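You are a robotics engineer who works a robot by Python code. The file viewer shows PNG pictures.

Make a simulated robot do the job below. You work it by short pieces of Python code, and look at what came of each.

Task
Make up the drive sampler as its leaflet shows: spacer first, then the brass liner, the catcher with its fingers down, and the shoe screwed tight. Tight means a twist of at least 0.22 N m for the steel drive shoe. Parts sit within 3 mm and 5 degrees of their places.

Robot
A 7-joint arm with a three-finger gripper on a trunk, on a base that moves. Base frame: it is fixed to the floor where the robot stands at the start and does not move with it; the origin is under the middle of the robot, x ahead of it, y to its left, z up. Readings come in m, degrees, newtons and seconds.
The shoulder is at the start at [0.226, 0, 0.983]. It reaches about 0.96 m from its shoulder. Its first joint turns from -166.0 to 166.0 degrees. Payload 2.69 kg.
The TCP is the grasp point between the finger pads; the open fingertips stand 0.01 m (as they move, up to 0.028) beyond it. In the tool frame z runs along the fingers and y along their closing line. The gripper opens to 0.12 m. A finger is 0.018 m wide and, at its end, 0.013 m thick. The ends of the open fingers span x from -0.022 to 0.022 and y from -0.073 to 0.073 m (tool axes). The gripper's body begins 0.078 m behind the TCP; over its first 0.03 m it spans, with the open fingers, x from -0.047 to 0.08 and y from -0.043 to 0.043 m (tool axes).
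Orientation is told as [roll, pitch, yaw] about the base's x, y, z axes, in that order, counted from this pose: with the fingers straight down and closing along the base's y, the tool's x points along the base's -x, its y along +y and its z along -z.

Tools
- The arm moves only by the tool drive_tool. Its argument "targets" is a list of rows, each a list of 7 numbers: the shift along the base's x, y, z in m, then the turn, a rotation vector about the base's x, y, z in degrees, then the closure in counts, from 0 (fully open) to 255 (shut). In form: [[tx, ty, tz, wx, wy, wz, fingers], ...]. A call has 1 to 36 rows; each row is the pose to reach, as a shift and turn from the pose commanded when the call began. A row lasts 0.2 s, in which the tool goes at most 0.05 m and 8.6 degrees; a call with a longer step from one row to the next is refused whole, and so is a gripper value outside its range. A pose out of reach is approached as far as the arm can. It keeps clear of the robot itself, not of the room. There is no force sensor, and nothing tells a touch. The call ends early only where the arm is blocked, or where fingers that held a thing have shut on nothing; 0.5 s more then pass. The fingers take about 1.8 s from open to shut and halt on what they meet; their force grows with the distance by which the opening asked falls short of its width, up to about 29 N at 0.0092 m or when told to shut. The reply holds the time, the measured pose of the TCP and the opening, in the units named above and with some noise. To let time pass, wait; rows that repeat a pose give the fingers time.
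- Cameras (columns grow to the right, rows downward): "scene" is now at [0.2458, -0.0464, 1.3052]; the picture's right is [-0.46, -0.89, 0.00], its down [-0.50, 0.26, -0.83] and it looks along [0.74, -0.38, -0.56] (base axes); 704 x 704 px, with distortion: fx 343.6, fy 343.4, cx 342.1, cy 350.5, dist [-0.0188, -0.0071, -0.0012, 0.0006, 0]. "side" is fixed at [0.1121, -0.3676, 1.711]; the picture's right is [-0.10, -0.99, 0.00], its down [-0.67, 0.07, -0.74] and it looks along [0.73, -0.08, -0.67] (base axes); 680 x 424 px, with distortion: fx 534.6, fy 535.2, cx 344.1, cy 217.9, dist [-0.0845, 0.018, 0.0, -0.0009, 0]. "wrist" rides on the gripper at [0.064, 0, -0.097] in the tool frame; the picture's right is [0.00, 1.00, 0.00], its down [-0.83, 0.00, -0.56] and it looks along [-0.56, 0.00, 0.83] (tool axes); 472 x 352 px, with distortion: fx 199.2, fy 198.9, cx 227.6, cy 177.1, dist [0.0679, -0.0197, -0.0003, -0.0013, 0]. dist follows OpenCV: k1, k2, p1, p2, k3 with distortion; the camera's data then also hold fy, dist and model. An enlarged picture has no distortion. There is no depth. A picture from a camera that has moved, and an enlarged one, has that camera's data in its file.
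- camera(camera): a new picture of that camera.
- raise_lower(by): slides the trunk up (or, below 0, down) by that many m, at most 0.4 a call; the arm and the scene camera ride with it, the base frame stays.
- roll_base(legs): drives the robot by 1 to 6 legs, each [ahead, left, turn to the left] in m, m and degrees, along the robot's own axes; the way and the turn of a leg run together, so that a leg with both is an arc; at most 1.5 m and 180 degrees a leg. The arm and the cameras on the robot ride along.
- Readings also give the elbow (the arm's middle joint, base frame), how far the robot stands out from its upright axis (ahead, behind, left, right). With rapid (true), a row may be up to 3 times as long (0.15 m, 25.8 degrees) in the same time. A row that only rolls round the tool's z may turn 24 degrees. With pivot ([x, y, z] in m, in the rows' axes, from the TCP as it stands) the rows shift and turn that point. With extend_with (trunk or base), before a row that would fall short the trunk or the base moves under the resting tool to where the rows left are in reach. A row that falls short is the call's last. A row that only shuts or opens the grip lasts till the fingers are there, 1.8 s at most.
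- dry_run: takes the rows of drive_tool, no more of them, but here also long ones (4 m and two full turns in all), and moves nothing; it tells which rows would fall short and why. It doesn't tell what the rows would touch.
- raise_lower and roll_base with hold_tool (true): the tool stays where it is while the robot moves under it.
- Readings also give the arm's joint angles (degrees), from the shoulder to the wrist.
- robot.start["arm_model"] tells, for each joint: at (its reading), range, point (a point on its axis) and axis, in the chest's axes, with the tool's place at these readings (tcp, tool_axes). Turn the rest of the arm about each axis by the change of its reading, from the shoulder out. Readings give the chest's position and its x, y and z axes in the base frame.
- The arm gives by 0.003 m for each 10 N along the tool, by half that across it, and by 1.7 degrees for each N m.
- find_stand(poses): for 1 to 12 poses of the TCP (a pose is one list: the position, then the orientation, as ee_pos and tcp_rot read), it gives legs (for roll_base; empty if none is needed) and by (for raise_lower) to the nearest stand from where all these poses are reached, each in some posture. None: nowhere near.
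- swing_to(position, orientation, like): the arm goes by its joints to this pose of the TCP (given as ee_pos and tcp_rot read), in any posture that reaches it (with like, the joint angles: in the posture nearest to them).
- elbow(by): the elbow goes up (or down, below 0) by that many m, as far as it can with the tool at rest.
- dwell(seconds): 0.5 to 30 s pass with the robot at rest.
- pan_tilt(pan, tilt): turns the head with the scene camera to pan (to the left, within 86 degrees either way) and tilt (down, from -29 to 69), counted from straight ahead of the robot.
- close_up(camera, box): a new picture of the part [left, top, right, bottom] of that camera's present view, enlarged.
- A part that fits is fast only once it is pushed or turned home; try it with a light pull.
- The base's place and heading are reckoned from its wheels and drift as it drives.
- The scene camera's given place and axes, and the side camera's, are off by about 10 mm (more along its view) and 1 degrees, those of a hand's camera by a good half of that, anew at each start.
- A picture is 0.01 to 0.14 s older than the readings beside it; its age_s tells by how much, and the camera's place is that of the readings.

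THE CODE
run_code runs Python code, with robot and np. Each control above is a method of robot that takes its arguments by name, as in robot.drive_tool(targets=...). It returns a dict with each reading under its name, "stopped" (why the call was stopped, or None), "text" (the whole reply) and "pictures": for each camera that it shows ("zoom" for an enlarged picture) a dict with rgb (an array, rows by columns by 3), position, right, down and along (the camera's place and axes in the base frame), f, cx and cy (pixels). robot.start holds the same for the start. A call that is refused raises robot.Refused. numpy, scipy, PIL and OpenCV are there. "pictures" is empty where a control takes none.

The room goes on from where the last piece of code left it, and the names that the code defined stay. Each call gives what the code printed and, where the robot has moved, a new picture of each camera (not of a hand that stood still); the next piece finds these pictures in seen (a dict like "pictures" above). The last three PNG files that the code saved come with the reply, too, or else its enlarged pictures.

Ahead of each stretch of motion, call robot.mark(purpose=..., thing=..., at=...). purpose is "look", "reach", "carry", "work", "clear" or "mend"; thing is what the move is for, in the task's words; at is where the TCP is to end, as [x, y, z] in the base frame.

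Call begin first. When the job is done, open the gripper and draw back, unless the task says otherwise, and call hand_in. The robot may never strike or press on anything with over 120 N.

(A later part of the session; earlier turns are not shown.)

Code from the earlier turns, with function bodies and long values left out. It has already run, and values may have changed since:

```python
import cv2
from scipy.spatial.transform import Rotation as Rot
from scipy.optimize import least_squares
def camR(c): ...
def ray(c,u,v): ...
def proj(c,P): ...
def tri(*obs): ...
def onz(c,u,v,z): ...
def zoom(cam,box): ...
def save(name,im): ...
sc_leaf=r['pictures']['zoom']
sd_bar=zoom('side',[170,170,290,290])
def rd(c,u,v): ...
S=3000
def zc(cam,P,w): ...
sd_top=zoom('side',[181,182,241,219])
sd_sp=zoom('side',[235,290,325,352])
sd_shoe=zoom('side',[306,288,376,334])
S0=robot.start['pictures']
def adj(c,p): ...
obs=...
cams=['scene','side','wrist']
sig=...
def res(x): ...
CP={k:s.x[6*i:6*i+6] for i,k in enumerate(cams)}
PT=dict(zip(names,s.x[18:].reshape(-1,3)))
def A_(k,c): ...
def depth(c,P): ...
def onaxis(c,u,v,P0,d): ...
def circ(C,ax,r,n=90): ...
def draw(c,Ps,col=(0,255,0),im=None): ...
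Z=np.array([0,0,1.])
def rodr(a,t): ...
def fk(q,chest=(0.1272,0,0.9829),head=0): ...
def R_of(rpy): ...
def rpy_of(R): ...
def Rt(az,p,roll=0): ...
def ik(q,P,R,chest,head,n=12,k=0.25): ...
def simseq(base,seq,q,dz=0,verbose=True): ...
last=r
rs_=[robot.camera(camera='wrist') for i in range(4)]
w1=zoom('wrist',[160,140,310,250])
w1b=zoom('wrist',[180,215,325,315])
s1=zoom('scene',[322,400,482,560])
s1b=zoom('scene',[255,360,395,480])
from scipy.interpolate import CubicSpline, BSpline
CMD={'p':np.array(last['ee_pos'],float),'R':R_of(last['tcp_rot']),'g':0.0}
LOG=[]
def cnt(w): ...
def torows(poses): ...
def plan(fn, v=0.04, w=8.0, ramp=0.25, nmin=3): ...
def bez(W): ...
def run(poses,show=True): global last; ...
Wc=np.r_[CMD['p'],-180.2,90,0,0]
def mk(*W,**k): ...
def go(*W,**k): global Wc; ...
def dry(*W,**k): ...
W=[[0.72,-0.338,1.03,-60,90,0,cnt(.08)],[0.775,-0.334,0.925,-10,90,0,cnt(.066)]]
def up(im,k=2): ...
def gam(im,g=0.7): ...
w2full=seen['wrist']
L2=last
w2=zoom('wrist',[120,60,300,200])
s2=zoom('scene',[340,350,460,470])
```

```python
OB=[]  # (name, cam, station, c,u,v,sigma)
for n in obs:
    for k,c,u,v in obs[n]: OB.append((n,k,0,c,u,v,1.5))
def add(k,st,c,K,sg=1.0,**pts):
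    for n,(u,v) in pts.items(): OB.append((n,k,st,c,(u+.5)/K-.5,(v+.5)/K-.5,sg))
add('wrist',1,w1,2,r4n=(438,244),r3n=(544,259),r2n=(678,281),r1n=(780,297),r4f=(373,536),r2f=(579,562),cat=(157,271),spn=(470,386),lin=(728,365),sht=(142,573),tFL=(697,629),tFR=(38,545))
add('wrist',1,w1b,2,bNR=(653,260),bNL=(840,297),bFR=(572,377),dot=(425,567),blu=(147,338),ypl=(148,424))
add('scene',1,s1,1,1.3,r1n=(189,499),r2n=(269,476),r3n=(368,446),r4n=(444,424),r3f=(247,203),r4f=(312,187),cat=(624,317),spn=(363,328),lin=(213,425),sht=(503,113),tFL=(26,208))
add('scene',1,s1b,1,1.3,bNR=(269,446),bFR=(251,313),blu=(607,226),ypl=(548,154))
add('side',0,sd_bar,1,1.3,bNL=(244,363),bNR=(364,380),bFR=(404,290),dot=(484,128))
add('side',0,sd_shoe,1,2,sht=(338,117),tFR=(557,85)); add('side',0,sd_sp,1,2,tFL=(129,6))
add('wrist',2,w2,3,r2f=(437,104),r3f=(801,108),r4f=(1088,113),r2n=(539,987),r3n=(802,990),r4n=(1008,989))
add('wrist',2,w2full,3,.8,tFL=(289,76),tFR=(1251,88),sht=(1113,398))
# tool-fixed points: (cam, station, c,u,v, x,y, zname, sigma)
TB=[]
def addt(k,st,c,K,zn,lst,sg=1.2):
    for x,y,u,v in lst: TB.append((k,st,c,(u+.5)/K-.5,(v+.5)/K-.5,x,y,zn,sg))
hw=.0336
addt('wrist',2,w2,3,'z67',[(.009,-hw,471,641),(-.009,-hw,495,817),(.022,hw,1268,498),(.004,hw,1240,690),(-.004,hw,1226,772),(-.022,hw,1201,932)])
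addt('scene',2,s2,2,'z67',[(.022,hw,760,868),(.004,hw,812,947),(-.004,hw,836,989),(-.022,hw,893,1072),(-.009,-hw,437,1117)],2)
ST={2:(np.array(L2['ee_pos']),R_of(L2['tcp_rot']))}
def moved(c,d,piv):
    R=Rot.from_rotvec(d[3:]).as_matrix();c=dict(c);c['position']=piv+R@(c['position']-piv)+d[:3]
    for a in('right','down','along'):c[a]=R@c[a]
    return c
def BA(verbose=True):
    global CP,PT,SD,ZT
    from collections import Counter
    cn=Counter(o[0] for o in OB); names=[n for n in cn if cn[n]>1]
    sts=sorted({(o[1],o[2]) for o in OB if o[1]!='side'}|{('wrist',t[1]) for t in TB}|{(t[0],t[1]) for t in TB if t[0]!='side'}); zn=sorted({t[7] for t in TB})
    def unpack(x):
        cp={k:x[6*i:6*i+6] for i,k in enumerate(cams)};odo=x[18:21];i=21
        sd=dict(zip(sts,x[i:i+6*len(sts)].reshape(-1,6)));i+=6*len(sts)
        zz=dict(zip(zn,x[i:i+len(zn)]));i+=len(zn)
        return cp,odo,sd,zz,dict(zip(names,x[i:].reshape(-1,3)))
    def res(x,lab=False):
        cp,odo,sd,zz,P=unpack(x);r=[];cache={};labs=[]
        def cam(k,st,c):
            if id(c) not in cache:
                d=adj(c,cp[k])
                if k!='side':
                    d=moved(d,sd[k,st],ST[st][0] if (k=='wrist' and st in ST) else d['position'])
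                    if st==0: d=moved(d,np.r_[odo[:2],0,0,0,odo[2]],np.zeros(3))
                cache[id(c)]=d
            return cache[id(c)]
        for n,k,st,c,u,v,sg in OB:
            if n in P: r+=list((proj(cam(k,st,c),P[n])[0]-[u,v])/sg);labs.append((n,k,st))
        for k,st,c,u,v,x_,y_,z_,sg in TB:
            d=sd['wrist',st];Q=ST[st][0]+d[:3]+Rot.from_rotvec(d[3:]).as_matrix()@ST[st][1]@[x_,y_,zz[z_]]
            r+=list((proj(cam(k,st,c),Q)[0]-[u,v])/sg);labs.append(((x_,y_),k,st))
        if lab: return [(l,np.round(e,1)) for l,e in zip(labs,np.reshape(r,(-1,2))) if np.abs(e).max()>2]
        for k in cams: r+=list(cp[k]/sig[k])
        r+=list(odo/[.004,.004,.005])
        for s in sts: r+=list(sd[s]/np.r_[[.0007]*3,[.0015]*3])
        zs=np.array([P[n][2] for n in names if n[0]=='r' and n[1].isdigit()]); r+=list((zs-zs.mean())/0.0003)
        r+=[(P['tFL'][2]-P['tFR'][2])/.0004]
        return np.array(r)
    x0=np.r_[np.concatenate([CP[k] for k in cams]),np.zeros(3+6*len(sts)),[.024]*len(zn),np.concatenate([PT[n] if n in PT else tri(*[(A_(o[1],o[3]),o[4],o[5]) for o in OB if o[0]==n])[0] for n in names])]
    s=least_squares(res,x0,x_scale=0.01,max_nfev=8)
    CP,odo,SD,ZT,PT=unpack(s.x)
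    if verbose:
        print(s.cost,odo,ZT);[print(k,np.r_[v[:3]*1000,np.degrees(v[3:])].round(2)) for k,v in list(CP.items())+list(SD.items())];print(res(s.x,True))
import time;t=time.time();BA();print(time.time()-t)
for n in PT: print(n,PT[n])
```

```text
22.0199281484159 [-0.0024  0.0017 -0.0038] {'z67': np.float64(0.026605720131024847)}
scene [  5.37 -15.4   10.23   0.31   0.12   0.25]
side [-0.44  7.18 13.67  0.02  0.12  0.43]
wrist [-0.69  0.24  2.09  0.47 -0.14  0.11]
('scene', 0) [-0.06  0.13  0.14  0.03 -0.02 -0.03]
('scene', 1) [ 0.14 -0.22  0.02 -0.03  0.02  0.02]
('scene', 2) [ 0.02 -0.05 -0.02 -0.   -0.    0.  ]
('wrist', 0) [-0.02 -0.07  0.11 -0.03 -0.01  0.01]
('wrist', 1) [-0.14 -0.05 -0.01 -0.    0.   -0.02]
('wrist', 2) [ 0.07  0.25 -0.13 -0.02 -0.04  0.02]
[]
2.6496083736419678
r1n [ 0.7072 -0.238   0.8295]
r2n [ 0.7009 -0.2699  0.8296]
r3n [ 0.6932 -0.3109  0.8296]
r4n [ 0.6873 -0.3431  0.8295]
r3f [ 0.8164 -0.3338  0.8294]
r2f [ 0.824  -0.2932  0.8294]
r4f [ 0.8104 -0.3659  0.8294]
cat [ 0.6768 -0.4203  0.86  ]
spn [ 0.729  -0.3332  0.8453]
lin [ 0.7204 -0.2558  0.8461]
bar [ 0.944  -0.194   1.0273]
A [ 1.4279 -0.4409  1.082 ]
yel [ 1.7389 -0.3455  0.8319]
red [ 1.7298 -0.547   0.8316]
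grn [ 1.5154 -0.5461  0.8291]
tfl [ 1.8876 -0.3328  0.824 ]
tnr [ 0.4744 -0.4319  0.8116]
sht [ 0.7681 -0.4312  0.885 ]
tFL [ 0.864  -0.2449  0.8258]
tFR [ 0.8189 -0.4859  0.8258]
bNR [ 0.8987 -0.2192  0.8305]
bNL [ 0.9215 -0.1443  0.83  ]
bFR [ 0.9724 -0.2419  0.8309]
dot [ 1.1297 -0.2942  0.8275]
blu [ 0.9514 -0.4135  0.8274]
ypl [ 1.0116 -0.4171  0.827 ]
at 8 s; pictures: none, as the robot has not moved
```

```python
tax=sum(PT[f'r{i}f']-PT[f'r{i}n'] for i in (2,3,4));tax[2]=0;tax/=np.linalg.norm(tax);TAZ=np.degrees(np.arctan2(tax[1],tax[0]));print(TAZ)
OFF=np.array([-.0008,.0009,.0013])
g=PT['spn']+tax*.035; g[2]=0.860
robot.mark(purpose='reach',thing='spacer',at=list(map(float,g)))
go([*(g-OFF+[0,0,.04]),TAZ,90,0,cnt(.06)],[*(g-OFF),TAZ,90,0,cnt(.056)],v=0.025)
def grip(w):
    r=run([(CMD['p'],CMD['R'],cnt(w))]); Wc[6]=cnt(w); return r
r=grip(0.028)
w3=zoom('wrist',[130,90,330,240]); s3=zoom('scene',[345,405,462,522]);L3=last
save('a.png',up(gam(w3['rgb']),2));save('b.png',gam(s3['rgb']))
```

```text
-10.582944399671764
n 5 stopped None pos [0.7631, -0.3393, 0.8606] err mm [-1.1  1.2  1.9] deg [-0.08  0.12  0.08] w 0.058 q [-9.4, 103.2, 91.3, 105.3, 77.4, 85.2, -84.9] elb [0.7636, 0.0223, 1.1181] chest [0.3117, 0.0014, 1.0345]
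n 1 stopped None pos [0.7632, -0.3405, 0.8607] err mm [-1.  0.  2.] deg [-0.18  0.14 -0.02] w 0.0372 q [-9.4, 103.3, 91.1, 105.3, 77.3, 85.2, -84.8] elb [0.7636, 0.0223, 1.1181] chest [0.3116, 0.0013, 1.0346]
at 11 s; pictures: scene, wrist, side, a.png, b.png
```

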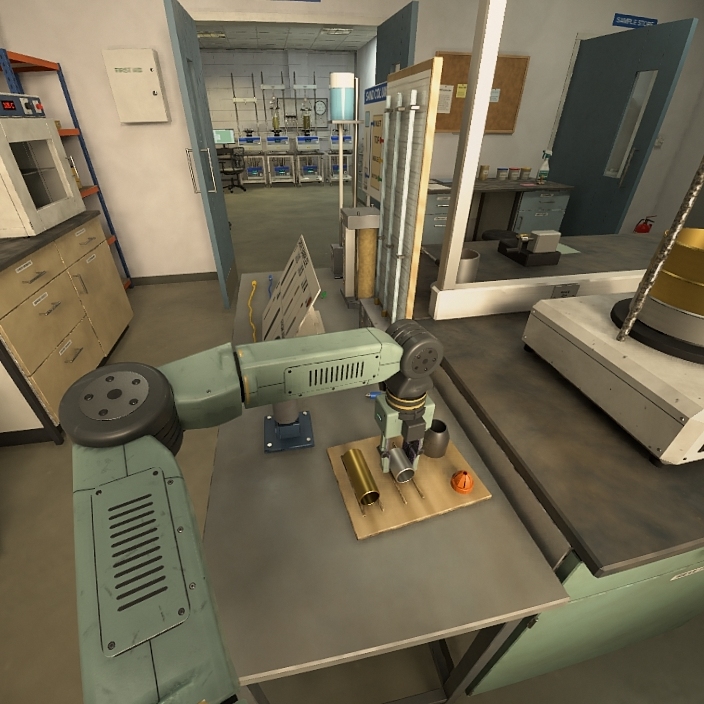

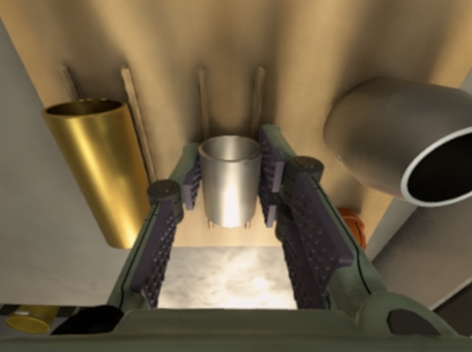

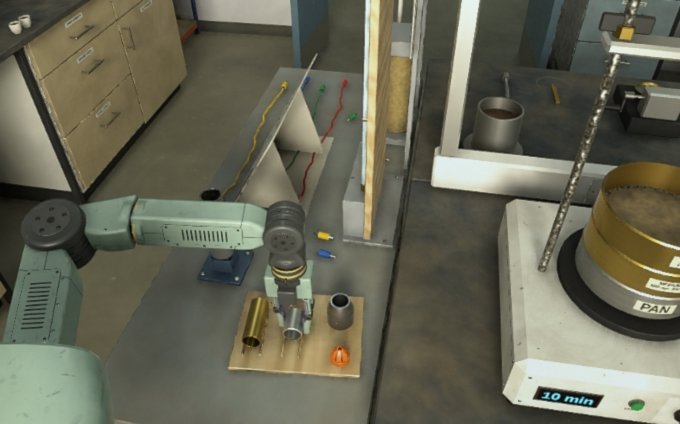

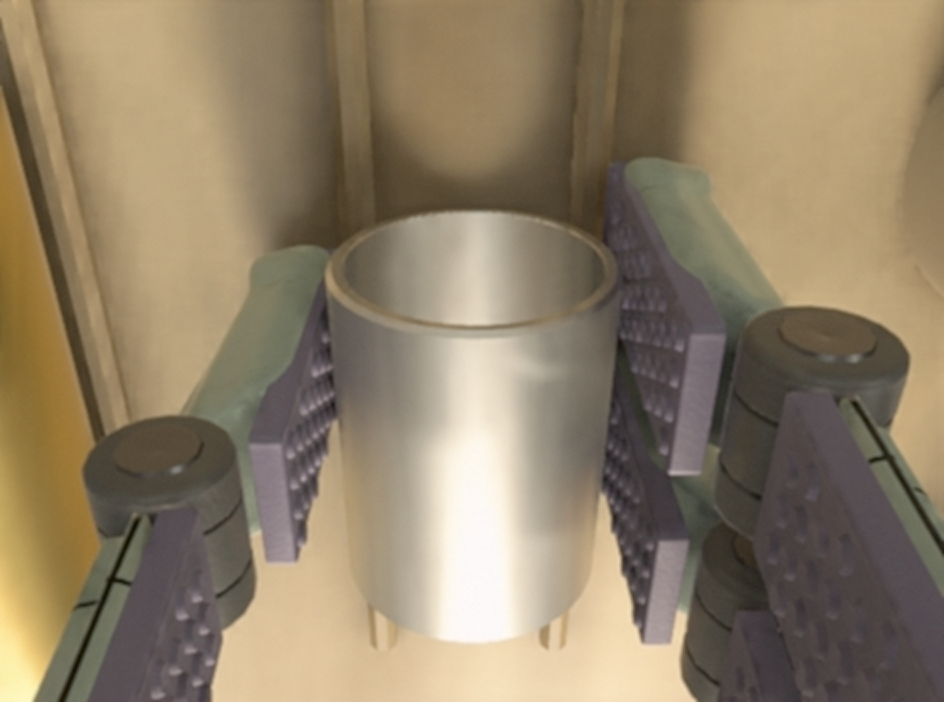

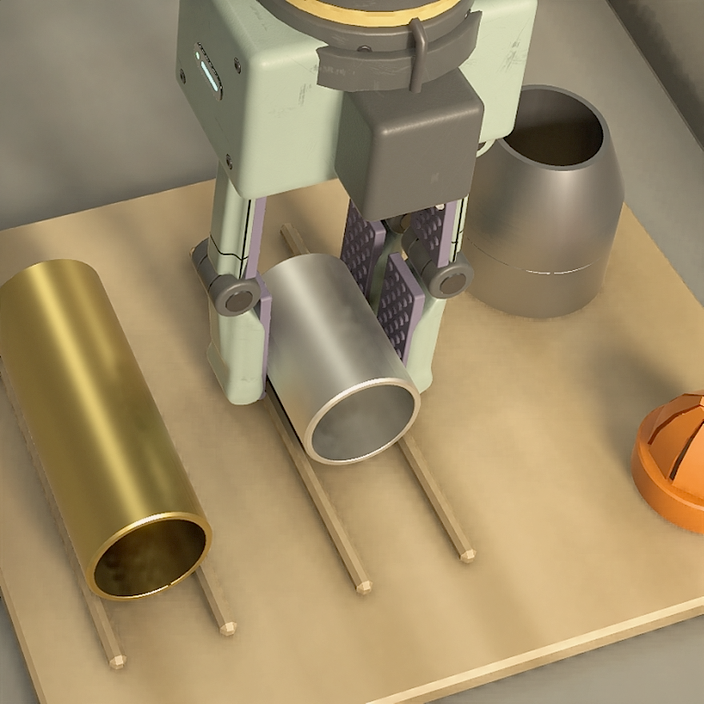

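```python
c=zoom('scene',[230,225,347,342]); ca=A_('scene',c)
ex=np.array([-.958,.286,0]); nrm=np.array([.286,.958,0]); dn=nrm*np.sin(np.radians(28))-Z*np.cos(np.radians(28))
uu,vv=np.meshgrid(np.arange(-60,.42*S)/S,np.arange(-60,0.32*S)/S)
q=proj(ca,(PT['A']+uu[...,None]*ex+vv[...,None]*dn).reshape(-1,3)).reshape(uu.shape+(2,)).astype(np.float32)
save('leaf.png',np.clip(cv2.remap(c['rgb'],q[...,0],q[...,1],cv2.INTER_CUBIC)*1.4,0,255))
# wrist camera in the tool frame
def toolcam(c,L):
    d=A_('wrist',c);p=np.array(L['ee_pos']);R=R_of(L['tcp_rot']);d['position']=R.T@(d['position']-p)
    for a in('right','down','along'):d[a]=R.T@d[a]
    return d
for cc,L in[(w2,L2),(w3,L3),(S0['wrist'],robot.start)]:
    R=R_of(L['tcp_rot']);print(R.T@(cc['position']-L['ee_pos']),R.T@cc['along'],R.T@cc['right'])
def circres(c,C,ax,r,pts):
    q=proj(c,circ(C,ax,r,360));out=[]
    for p in pts:
        i=np.argmin(((q-p)**2).sum(1));t=q[(i+1)%360]-q[i-1];t/=np.linalg.norm(t);d=p-q[i];out.append(t[0]*d[1]-t[1]*d[0])
    return np.array(out)
def px(K,*p): return (np.array(p,float)+.5)/K-.5
tc=toolcam(w3,L3)
top=px(2,(325,270),(472,210),(619,272),(470,337),(370,229),(570,226),(372,318),(575,316)); bot=px(2,(470,641),(400,625),(540,625))
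f=lambda x:np.r_[circres(tc,x[:3],[1,0,0],x[3],top),circres(tc,x[:3]-[x[4],0,0],[1,0,0],x[3],bot),(x[3]-.0187)/.0001]
s=least_squares(f,[.014,0,.015,.0187,.049],x_scale=.01);print(s.x,s.fun.round(1))
for az in (0,10,20): simseq((0.184,0.0035,0),[-10.6,('ins',.93,-.195,1.08,az,0)],np.array(last['joint angles']),dz=0.052)
```

```text
[ 0.0658 -0.0013 -0.0965] [-0.5571  0.0035  0.8305] [ 0.0055  1.     -0.0006]
[ 0.0632 -0.0014 -0.0973] [-0.5548  0.0024  0.832 ] [ 0.0037  1.     -0.0005]
[ 0.0637  0.0025 -0.097 ] [-0.5544  0.0013  0.8322] [0.0037 1.     0.0008]
[ 0.011  -0.0007  0.0152  0.0187  0.0487] [ 0.1  0.2  0.1  0.8 -0.7  0.4 -0.1 -0.9  0.2 -0.  -0.2 -0. ]
ins      [ -33.  115.   93.  134.  161.   97. -109.] marg 3 err 0.000 elbz 1.13 [0.71 0.15 1.19]
ins      [ -25.  119.   96.  128.  153.  107. -113.] marg 5 err 0.000 elbz 1.13 [0.71 0.1  1.2 ]
ins      [ -17.  122.  101.  122.  145.  114. -118.] marg 1 err 0.000 elbz 1.13 [0.72 0.06 1.22]
at 11 s; pictures: leaf.png
```

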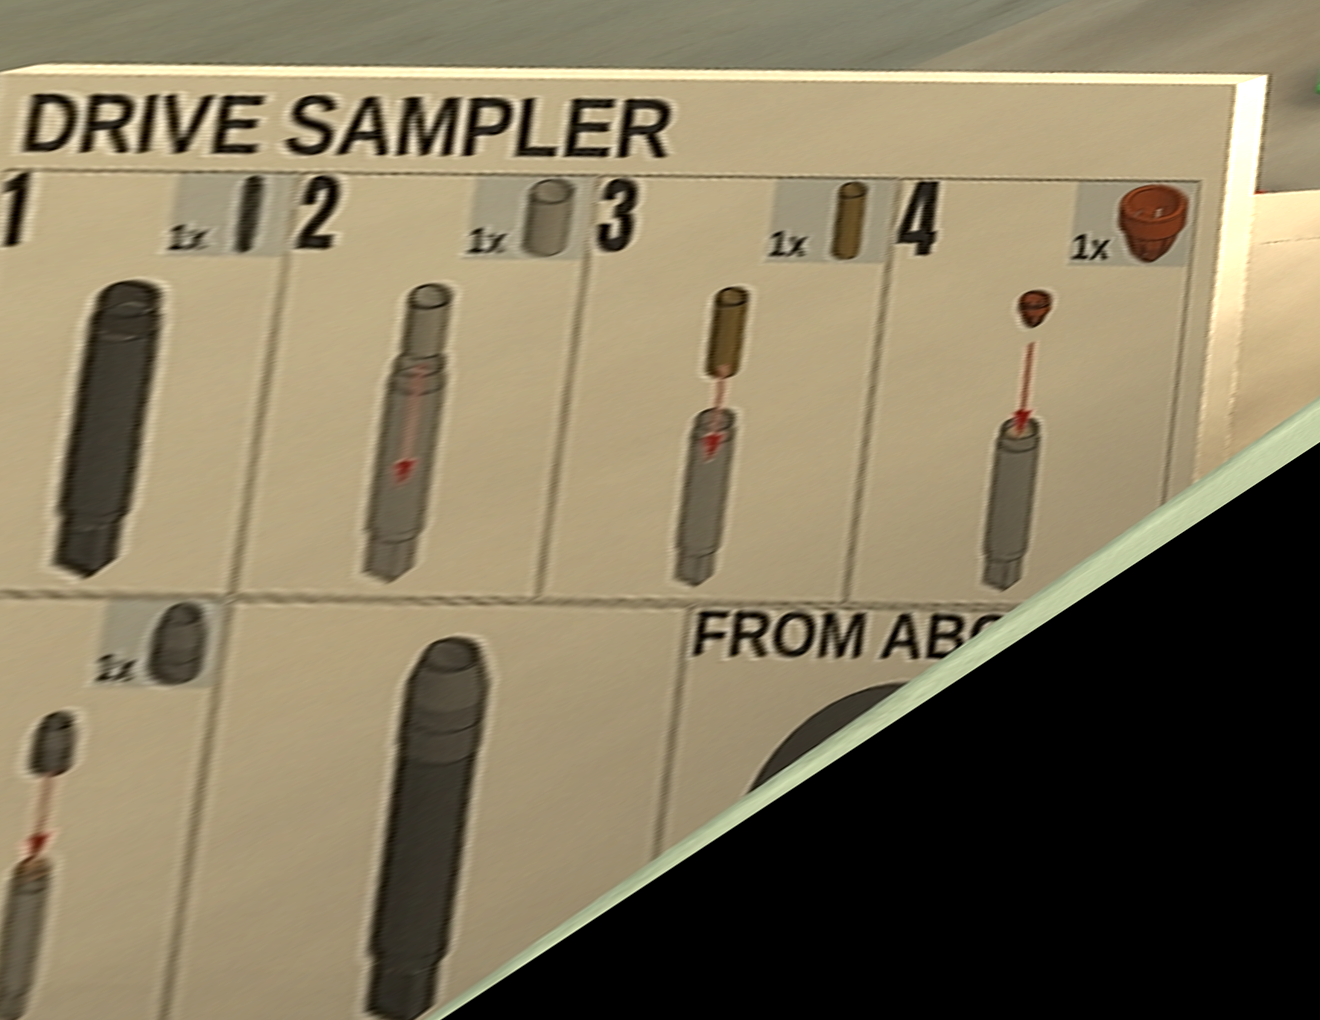

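```python
OFF=np.array([-.0011,.0009,.002])
AZ=8
tgt=PT['bar']+Z*.02-Rt(AZ,0)@[-.0377,0,.0152]
W=[[*(CMD['p']+[0,0,.09]),TAZ,90,0,Wc[6]],[0.84,-0.25,1.11,0,25,0,Wc[6]],[*(tgt-OFF),AZ,0,0,Wc[6]]]
P=mk(*W); print(np.array([np.r_[p,p+R@[-.0377,0,.0152]] for p,R,g in P]).round(3))
t=robot.dry_run(targets=torows(P))['text'];print(t)
if 'every row' in t:
    robot.mark(purpose='carry',thing='spacer',at=list(map(float,tgt-Z*.032)))
    go(*W);L4=last
    w4=zoom('wrist',[160,120,300,270]); s4=zc('scene',PT['bar']+Z*.02,70); d4=zc('side',PT['bar']+Z*.02,110)
    save('a.png',up(gam(w4['rgb']),2));save('b.png',gam(s4['rgb']));save('c.png',gam(d4['rgb']))
```

```text
[[ 0.764 -0.34   0.865  0.727 -0.334  0.85 ]
 [ 0.765 -0.34   0.883  0.728 -0.333  0.867]
 [ 0.768 -0.336  0.913  0.732 -0.33   0.896]
 [ 0.775 -0.328  0.951  0.74  -0.322  0.93 ]
 [ 0.784 -0.317  0.984  0.753 -0.313  0.958]
 [ 0.793 -0.306  1.009  0.765 -0.303  0.979]
 [ 0.802 -0.295  1.03   0.779 -0.293  0.997]
 [ 0.813 -0.284  1.048  0.794 -0.282  1.012]
 [ 0.825 -0.272  1.063  0.811 -0.271  1.025]
 [ 0.839 -0.259  1.075  0.831 -0.259  1.036]
 [ 0.855 -0.246  1.084  0.852 -0.246  1.043]
 [ 0.874 -0.233  1.089  0.877 -0.232  1.048]
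 [ 0.896 -0.218  1.09   0.904 -0.218  1.05 ]
 [ 0.914 -0.207  1.087  0.926 -0.205  1.048]
 [ 0.926 -0.199  1.084  0.94  -0.198  1.046]
 [ 0.93  -0.197  1.083  0.945 -0.195  1.045]]
every row is in reach
n 16 stopped None pos [0.9311, -0.1969, 1.0846] err mm [1.1 0.1 1.6] deg [-0.07 -0.07 -0.1 ] w 0.0377 q [-27.2, 116.6, 93.9, 129.8, 155.5, 105.5, -110.3] elb [0.7145, 0.1193, 1.1908] chest [0.3117, 0.0006, 1.035]
at 15 s; pictures: scene, wrist, side, a.png, b.png, c.png
```

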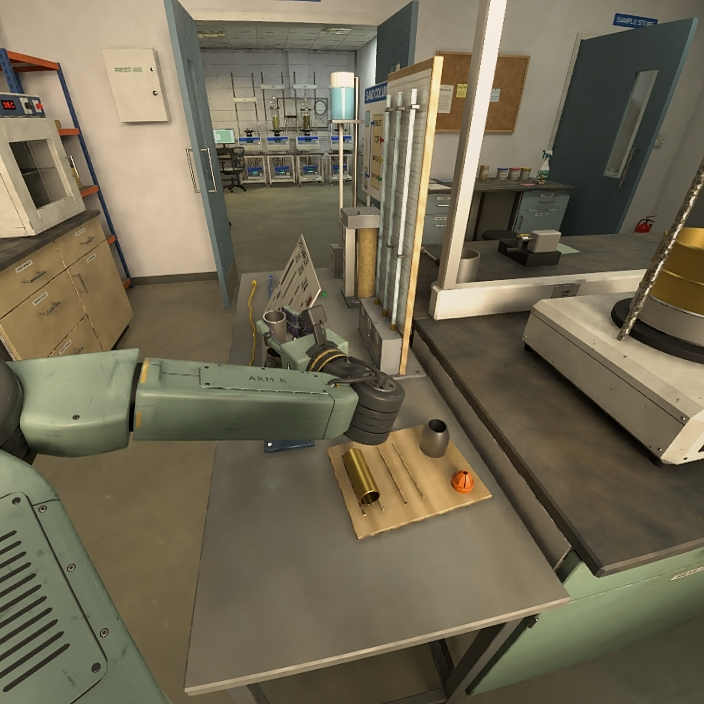

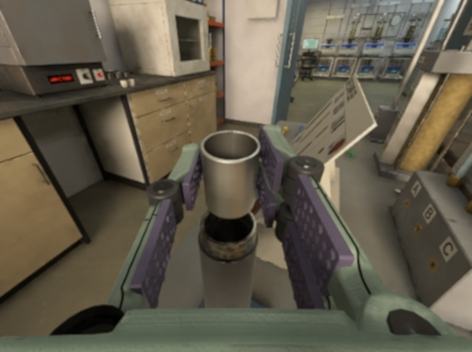

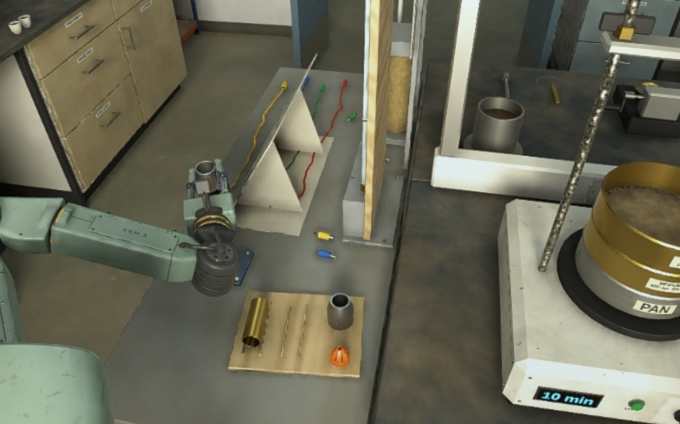

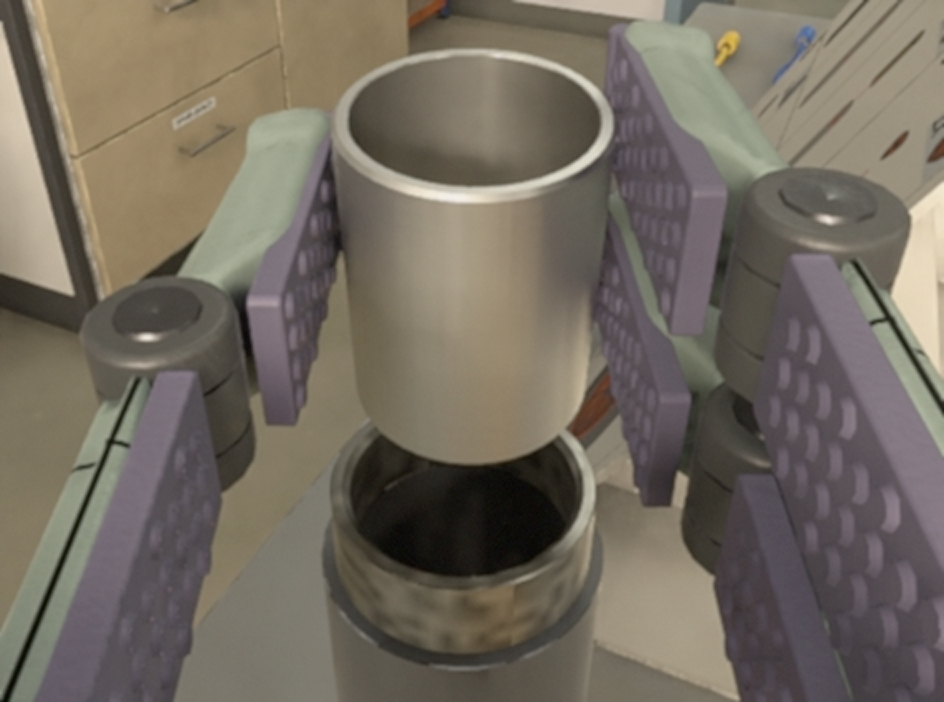

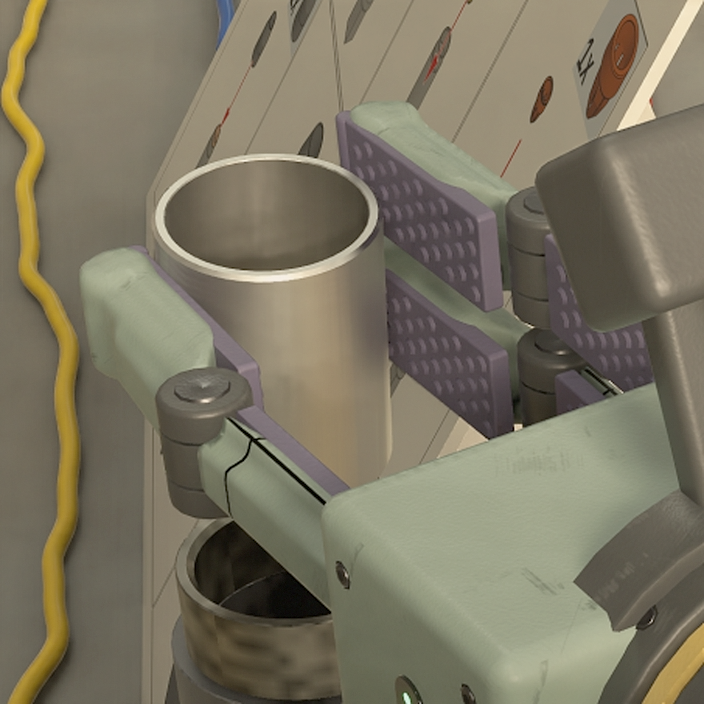

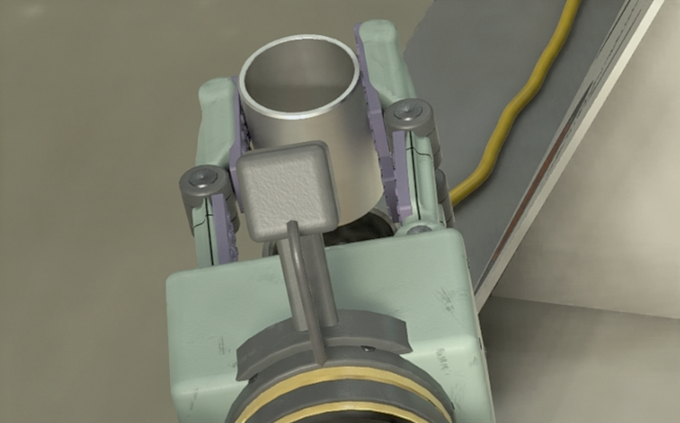

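```python
_al=np.array([-.5555,0,.8315]);_dn=np.array([-.8315,0,-.5555])
def wnom(c,p,R):
    d=dict(c);d['position']=p+R@[.064,0,-.097];d['right']=R@[0,1,0];d['down']=R@_dn;d['along']=R@_al;return d
def toolpose(c,L):
    R1=R_of(L['tcp_rot']);R2=camR(c)@np.stack([[0,1,0],_dn,_al],1).T
    R=Rot.from_matrix([R1,R2]).mean().as_matrix();return (np.array(L['ee_pos'])+c['position']-R@[.064,0,-.097])/2,R
L1={'ee_pos':[0.543,-0.3461,1.0486],'tcp_rot':[0,0,-.2]}
ST={0:toolpose(S0['wrist'],robot.start),1:toolpose(w1,L1),2:toolpose(w2,L2),3:toolpose(w3,L3),4:toolpose(w4,L4)}
_c={}
def nom(k,st,c):
    if k!='wrist': return c
    if id(c) not in _c: _c[id(c)]=(c,wnom(c,*ST[st]))
    return _c[id(c)][1]
OB=[(n,k,st,nom(k,st,c),u,v,s_) for n,k,st,c,u,v,s_ in OB if n!='bar']
TB=[(t[0],t[1],nom(t[0],t[1],t[2]))+t[3:] for t in TB]
def CAM(k,st,c):
    d=adj(nom(k,st,c),CP[k])
    if (k,st) in SD: d=moved(d,SD[k,st],ST[st][0] if k=='wrist' else d['position'])
    return d
def fitc(k,st,c,C0,ax,r,pts,name=None,sg=.7):
    d=CAM(k,st,c);s=least_squares(lambda x:circres(d,x,ax,r,pts),np.array(C0,float),x_scale=.01)
    uv=proj(d,s.x)[0];print(k,st,name,s.x,'res',s.fun.round(1),'r/dist',r/np.linalg.norm(s.x-d['position']))
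    if name: OB.append((name,k,st,nom(k,st,c),uv[0],uv[1],sg))
    return s.x
C=ST[4][0]+ST[4][1]@[.011,0,.015]
fitc('wrist',4,w4,C,Z,.019,px(2,(332,122),(474,49),(615,124),(472,200)),'sp4')
fitc('scene',4,s4,C,Z,.019,px(1,(156,218),(265,154),(379,213),(268,281)),'sp4',1.2)
fitc('side',4,d4,C,Z,.019,px(1,(239,79),(360,74),(302,34),(298,119)),'sp4')
B=PT['bar']
fitc('wrist',4,w4,B,Z,.0228,px(2,(331,490),(596,492),(462,586),(362,429),(566,433)),'bar')
fitc('scene',4,s4,B,Z,.0228,px(1,(176,565),(305,627),(210,524),(215,608)),'bar',2)
fitc('side',0,sd_top,B,Z,.0228,px(1,(205,170),(352,70),(467,135),(315,235)),'bar',1.2)
fitc('scene',0,sc_leaf,B,Z,.0228,px(1,(152,540),(286,533),(222,511),(215,563)),'bar',1.2)
add('wrist',4,w4,2,yel=(729,43))
add('wrist',3,w3,2,r3n=(383,642),r4n=(553,642))
BA()
for n in ['sp4','bar','cat','lin','sht','r3n','tFL']: print(n,PT[n])
print('offset',(PT['bar']-PT['sp4'])*1000)
```

```text
wrist 4 sp4 [ 0.9476 -0.1949  1.0964] res [-2.9  8.4 -2.9  5.3] r/dist 0.15386498857873318
scene 4 sp4 [ 0.9396 -0.1924  1.0966] res [-4.9 10.5 -4.5  8.7] r/dist 0.03285531616517763
side 4 sp4 [ 0.9281 -0.1984  1.106 ] res [-3.  -3.1  5.   4.9] r/dist 0.018679017202676028
wrist 4 bar [ 0.9523 -0.1931  1.0259] res [ 0.5  0.9 -0.7 -0.2 -0.9] r/dist 0.13510651257992803
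scene 4 bar [ 0.9689 -0.1994  1.0106] res [ 3.4  2.1 -2.3 -4. ] r/dist 0.03520490045438604
side 0 bar [ 0.9539 -0.192   1.0196] res [ 0.1 -0.1  0.1 -0.1] r/dist 0.020911224163750474
scene 0 bar [ 0.9235 -0.1879  1.0366] res [-0.1 -0.1  0.2  0.2] r/dist 0.03117356640927628
25.59341446078906 [-0.003   0.0021 -0.0032] {'z67': np.float64(0.022635259731409382)}
scene [  4.67 -18.23   7.13   0.34   0.14   0.19]
side [1.27 3.98 9.55 0.   0.02 0.42]
wrist [-1.87  0.86 -1.63  0.44  0.04 -0.08]
('scene', 0) [-0.17  0.02  0.21  0.01 -0.   -0.04]
('scene', 1) [ 0.1  -0.06  0.02 -0.01  0.02  0.03]
('scene', 2) [ 0.19  0.05  0.01  0.01 -0.02  0.02]
('scene', 4) [-0.   -0.15 -0.05 -0.01  0.   -0.02]
('wrist', 0) [ 0.08  0.04  0.15 -0.02 -0.01  0.01]
('wrist', 1) [ 0.16  0.63  0.27  0.03 -0.02 -0.02]
('wrist', 2) [-0.25  0.21 -0.23 -0.02 -0.03  0.  ]
('wrist', 3) [ 0.12 -0.83 -0.33 -0.01 -0.01  0.02]
('wrist', 4) [-0.21  0.1   0.03  0.01 -0.01  0.02]
[]
sp4 [ 0.947  -0.1941  1.0965]
bar [ 0.9464 -0.1932  1.0296]
cat [ 0.677  -0.4205  0.8631]
lin [ 0.7207 -0.2554  0.8489]
sht [ 0.7685 -0.4313  0.8881]
r3n [ 0.6933 -0.3107  0.8326]
tFL [ 0.8645 -0.2443  0.8288]
offset [ -0.6111   0.9091 -66.8502]
at 15 s; pictures: none, as the robot has not moved
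```

```python
cw,cs,cd=CAM('wrist',4,w4),CAM('scene',4,s4),CAM('side',4,d4)
def f(x):
    ax=np.r_[x[3:5],1];ax/=np.linalg.norm(ax)
    return np.r_[circres(cw,x[:3],ax,x[5],px(2,(332,122),(474,49),(615,124),(472,200)))*2,circres(cs,x[:3],ax,x[5],px(1,(156,218),(265,154),(379,213),(268,281))),circres(cd,x[:3],ax,x[5],px(1,(239,79),(360,74),(302,34),(298,119))),2*circres(cw,x[:3]-ax*x[6],ax,x[5],px(2,(470,465),(400,447),(540,448)))]
s=least_squares(f,np.r_[PT['sp4'],0,0,.019,.049],x_scale=.01);print(s.x,s.fun.round(1))
ax=np.r_[s.x[3:5],1];ax/=np.linalg.norm(ax);print('axis in tool',ST[4][1].T@ax,np.degrees(np.arccos(ax[2])),'top in tool',ST[4][1].T@(s.x[:3]-ST[4][0]))
Cs=[circ(s.x[:3],ax,s.x[5]),circ(s.x[:3]-ax*s.x[6],ax,s.x[5]),circ(PT['bar'],Z,.022),circ(PT['bar'],Z,.0193)]
save('a.png',up(draw(cw,Cs),2));save('b.png',draw(cs,Cs));save('c.png',draw(cd,Cs))
c3=CAM('wrist',3,w3)
def f3(x):
    R=ST[3][1];ax=R@np.r_[1,0,x[3]];ax/=np.linalg.norm(ax);C=ST[3][0]+R@x[:3]
    return np.r_[circres(c3,C,ax,s.x[5],top),circres(c3,C-ax*x[4],ax,s.x[5],bot)]
s3_=least_squares(f3,[.011,0,.015,0,.049],x_scale=.01);print(s3_.x,s3_.fun.round(1))
```

```text
[ 0.946  -0.1941  1.0973 -0.1366 -0.0138  0.0184  0.0504] [ 0.7  0.5  1.4 -0.8 -0.9 -0.7 -1.9  0.8 -0.7  0.4  0.3  0.9 -0.6  0.6  0.2]
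axis in tool [ 0.9908 -0.0014 -0.135 ] 7.818637203247423 top in tool [ 0.0128 -0.0003  0.0158]
[ 0.0141  0.0004  0.0109 -0.0009  0.0483] [ 0.2  0.1  0.2  0.7 -0.8  0.4 -0.  -1.   0.2 -0.1 -0.1]
at 15 s; pictures: a.png, b.png, c.png
```

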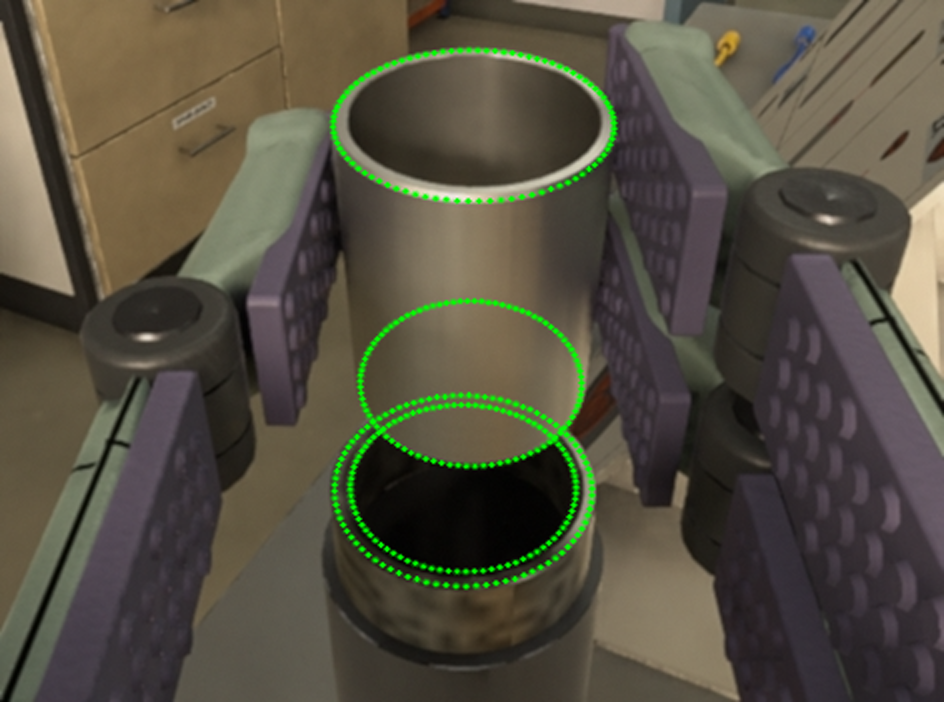

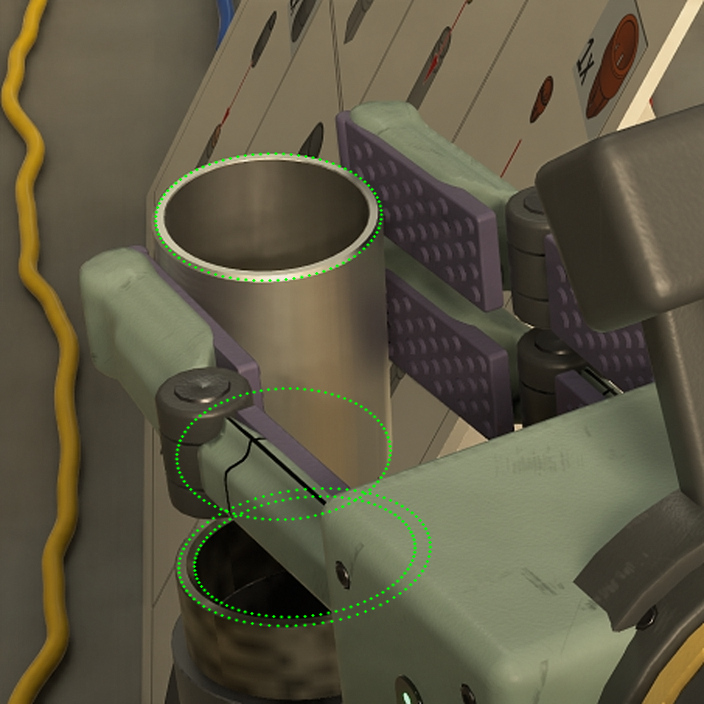

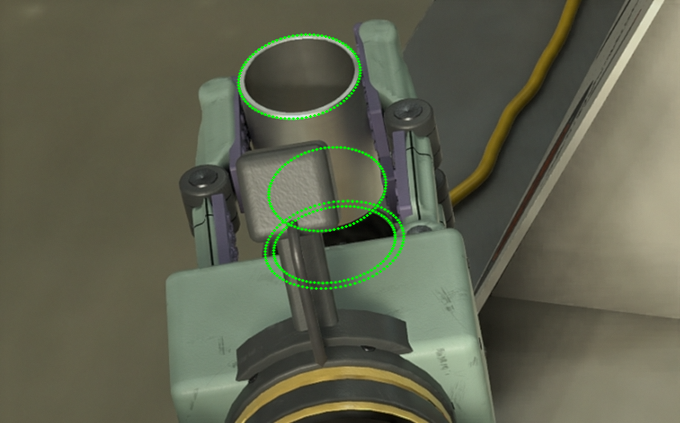

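```python
OB=[o for o in OB if o[0]!='sp4'];C=s.x[:3]
fitc('wrist',4,w4,C,ax,.0184,px(2,(332,122),(474,49),(615,124),(472,200)),'sp4')
fitc('scene',4,s4,C,ax,.0184,px(1,(156,218),(265,154),(379,213),(268,281)),'sp4',1.2)
fitc('side',4,d4,C,ax,.0184,px(1,(239,79),(360,74),(302,34),(298,119)),'sp4')
BA(False);print(PT['sp4'],PT['bar'],ZT,CP['wrist'])
cw,cs,cd=CAM('wrist',4,w4),CAM('scene',4,s4),CAM('side',4,d4)
s=least_squares(f,s.x,x_scale=.01);print(s.x,s.fun.round(1))
ax=np.r_[s.x[3:5],1];ax/=np.linalg.norm(ax);botw=s.x[:3]-ax*s.x[6]
bt=CMD['R'].T@(botw-CMD['p']);pit=np.degrees(np.arcsin(-(CMD['R'].T@ax)[2]));print(bt,pit)
tgt=PT['bar']+Z*.005-Rt(AZ,pit)@bt
go([*tgt,AZ,pit,0,Wc[6]],v=.01,w=4);L5=last
w5=zoom('wrist',[160,120,300,270]); s5=zc('scene',PT['bar']+Z*.02,70); d5=zc('side',PT['bar']+Z*.02,110);ST[5]=toolpose(w5,L5)
save('a.png',up(gam(w5['rgb']),2));save('b.png',gam(s5['rgb']));save('c.png',gam(d5['rgb']))
```

```text
wrist 4 sp4 [ 0.9452 -0.1943  1.0978] res [ 0.1 -0.3  0.1 -0.2] r/dist 0.1473649494804747
scene 4 sp4 [ 0.9495 -0.1949  1.0953] res [-0.3  0.7 -0.3  0.6] r/dist 0.0311615535422887
side 4 sp4 [ 0.9416 -0.1952  1.1004] res [-0.3 -0.3  0.5  0.5] r/dist 0.017764562269117695
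[ 0.9458 -0.1942  1.0974] [ 0.9458 -0.1932  1.0301] {'z67': np.float64(0.022516632093470355)} [-0.0019  0.0009 -0.0017  0.0077  0.0006 -0.0015]
[ 0.9456 -0.1942  1.0975 -0.1373 -0.0153  0.0184  0.0504] [ 0.7 -0.5  0.9  0.  -0.9  0.4 -1.5 -0.1 -0.3  0.2  0.7  0.6 -0.6  0.5  0.3]
[-0.0353 -0.0004  0.0227] 7.862573885563512
n 4 stopped None pos [0.9284, -0.1954, 1.0747] err mm [-0.   0.7  1.5] deg [-0.2   0.01  0.01] w 0.0377 q [-28.6, 114.9, 88.9, 129.3, 147.6, 103.6, -107.4] elb [0.7152, 0.1219, 1.1859] chest [0.3118, 0.0006, 1.035]
at 16 s; pictures: scene, wrist, side, a.png, b.png, c.png
```

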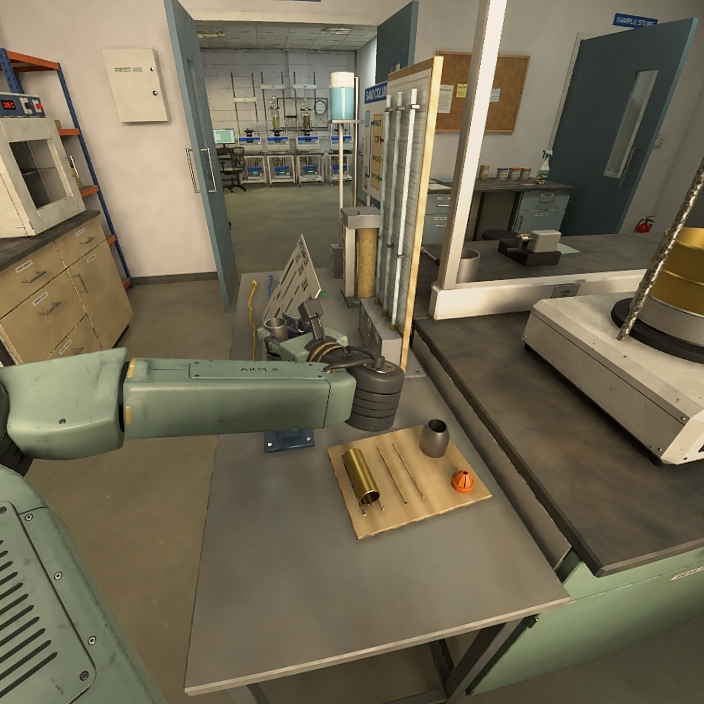

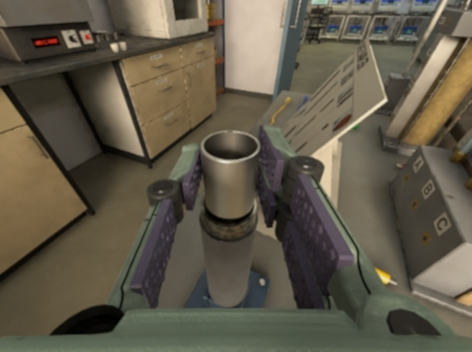

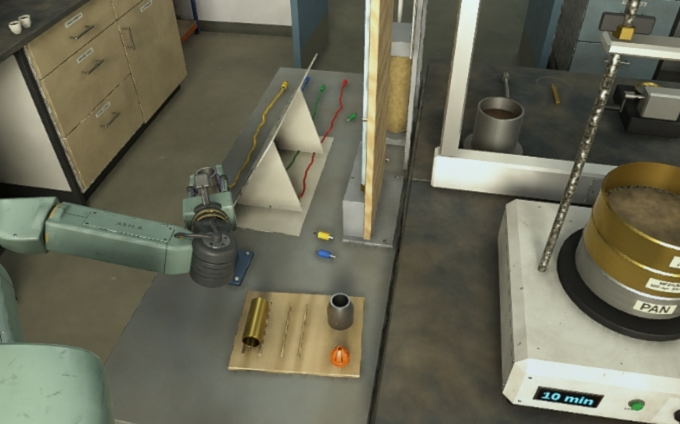

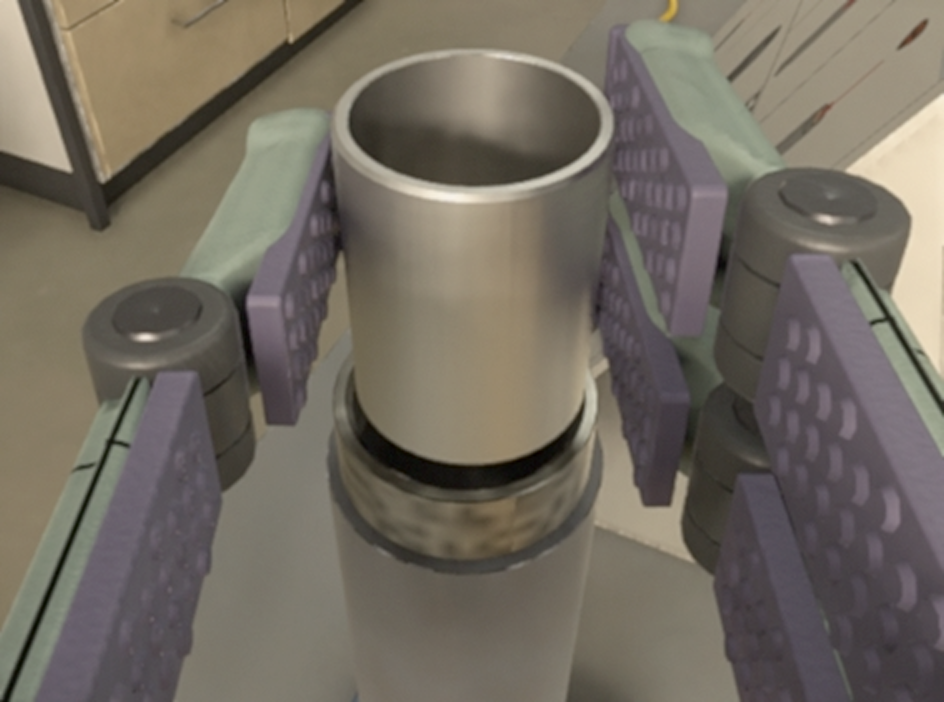

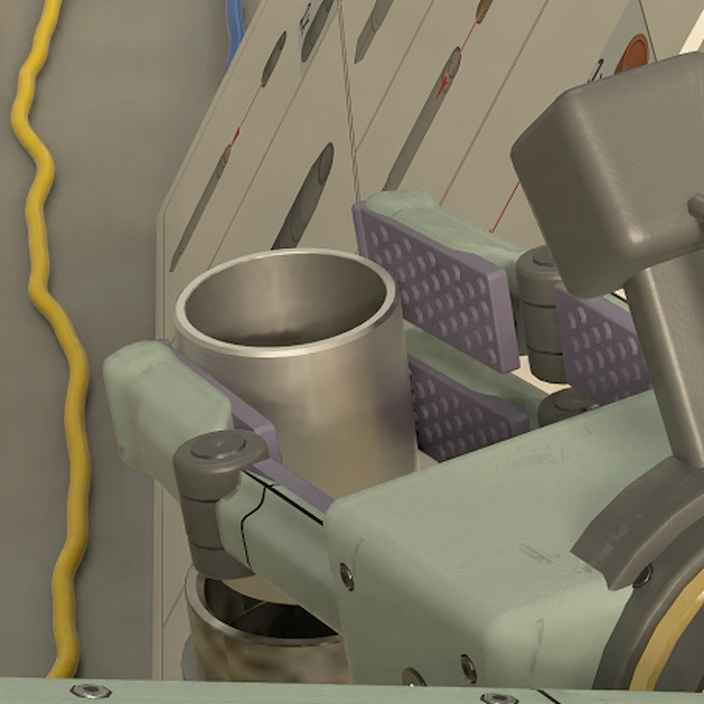

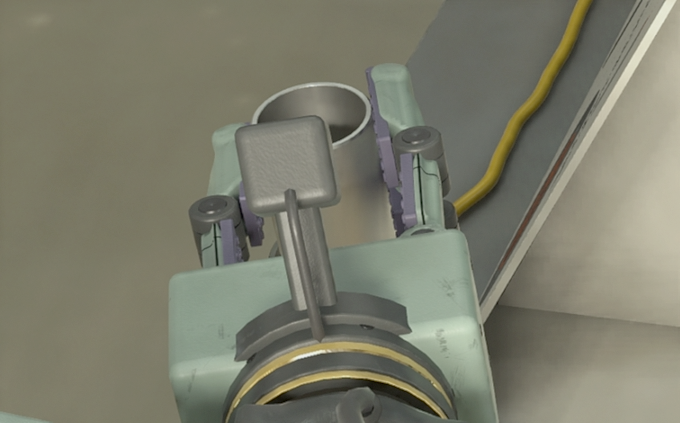

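```python
C=PT['bar']+Z*.055;B=PT['bar']
fitc('wrist',5,w5,C,Z,.0184,px(2,(332,122),(474,49),(615,124),(472,200)),'sp5')
fitc('scene',5,s5,C,Z,.0184,px(1,(175,311),(300,248),(401,290),(280,357)),'sp5',1.2)
fitc('side',5,d5,C,Z,.0184,px(1,(318,82),(371,112),(252,120),(335,148)),'sp5',1)
fitc('wrist',5,w5,B,Z,.022,px(2,(332,405),(599,405),(464,503),(349,359),(590,371)),'bar')
fitc('scene',5,s5,B,Z,.022,px(1,(186,585),(315,648),(225,629),(192,566)),'bar',3)
BA(False);print(PT['sp5'],PT['bar'],(PT['bar']-PT['sp5'])*1000,ZT)
cw,cs=CAM('wrist',5,w5),CAM('scene',5,s5)
Cs=[circ(PT['sp5'],Z,.0184),circ(PT['sp5']-Z*.0504,Z,.0184),circ(PT['bar'],Z,.022),circ(PT['bar'],Z,.0193),circ(PT['bar']-Z*.0155,Z,.0252)]
save('a.png',up(draw(cw,Cs),3));save('b.png',up(gam(draw(cs,Cs))))
```

```text
wrist 5 sp5 [ 0.9443 -0.1926  1.0858] res [ 0.2 -0.4  0.2 -0.3] r/dist 0.14726694000707183
scene 5 sp5 [ 0.9351 -0.1912  1.0911] res [-0.1  0.2 -0.1  0.1] r/dist 0.03174940012576591
side 5 sp5 [ 0.9479 -0.1933  1.0833] res [ 0.2 -0.2 -0.1  0.2] r/dist 0.01750255483429191
wrist 5 bar [ 0.943  -0.1924  1.0326] res [ 1.   0.5 -0.5 -0.9 -0.2] r/dist 0.13847771959668376
scene 5 bar [ 0.8865 -0.1795  1.0706] res [ 1.8  0.5 -1.2 -1.3] r/dist 0.040222667490994554
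[ 0.9487 -0.1927  1.0829] [ 0.945  -0.1929  1.0307] [ -3.7327  -0.2118 -52.2479] {'z67': np.float64(0.02249434928921414)}
at 16 s; pictures: a.png, b.png
```

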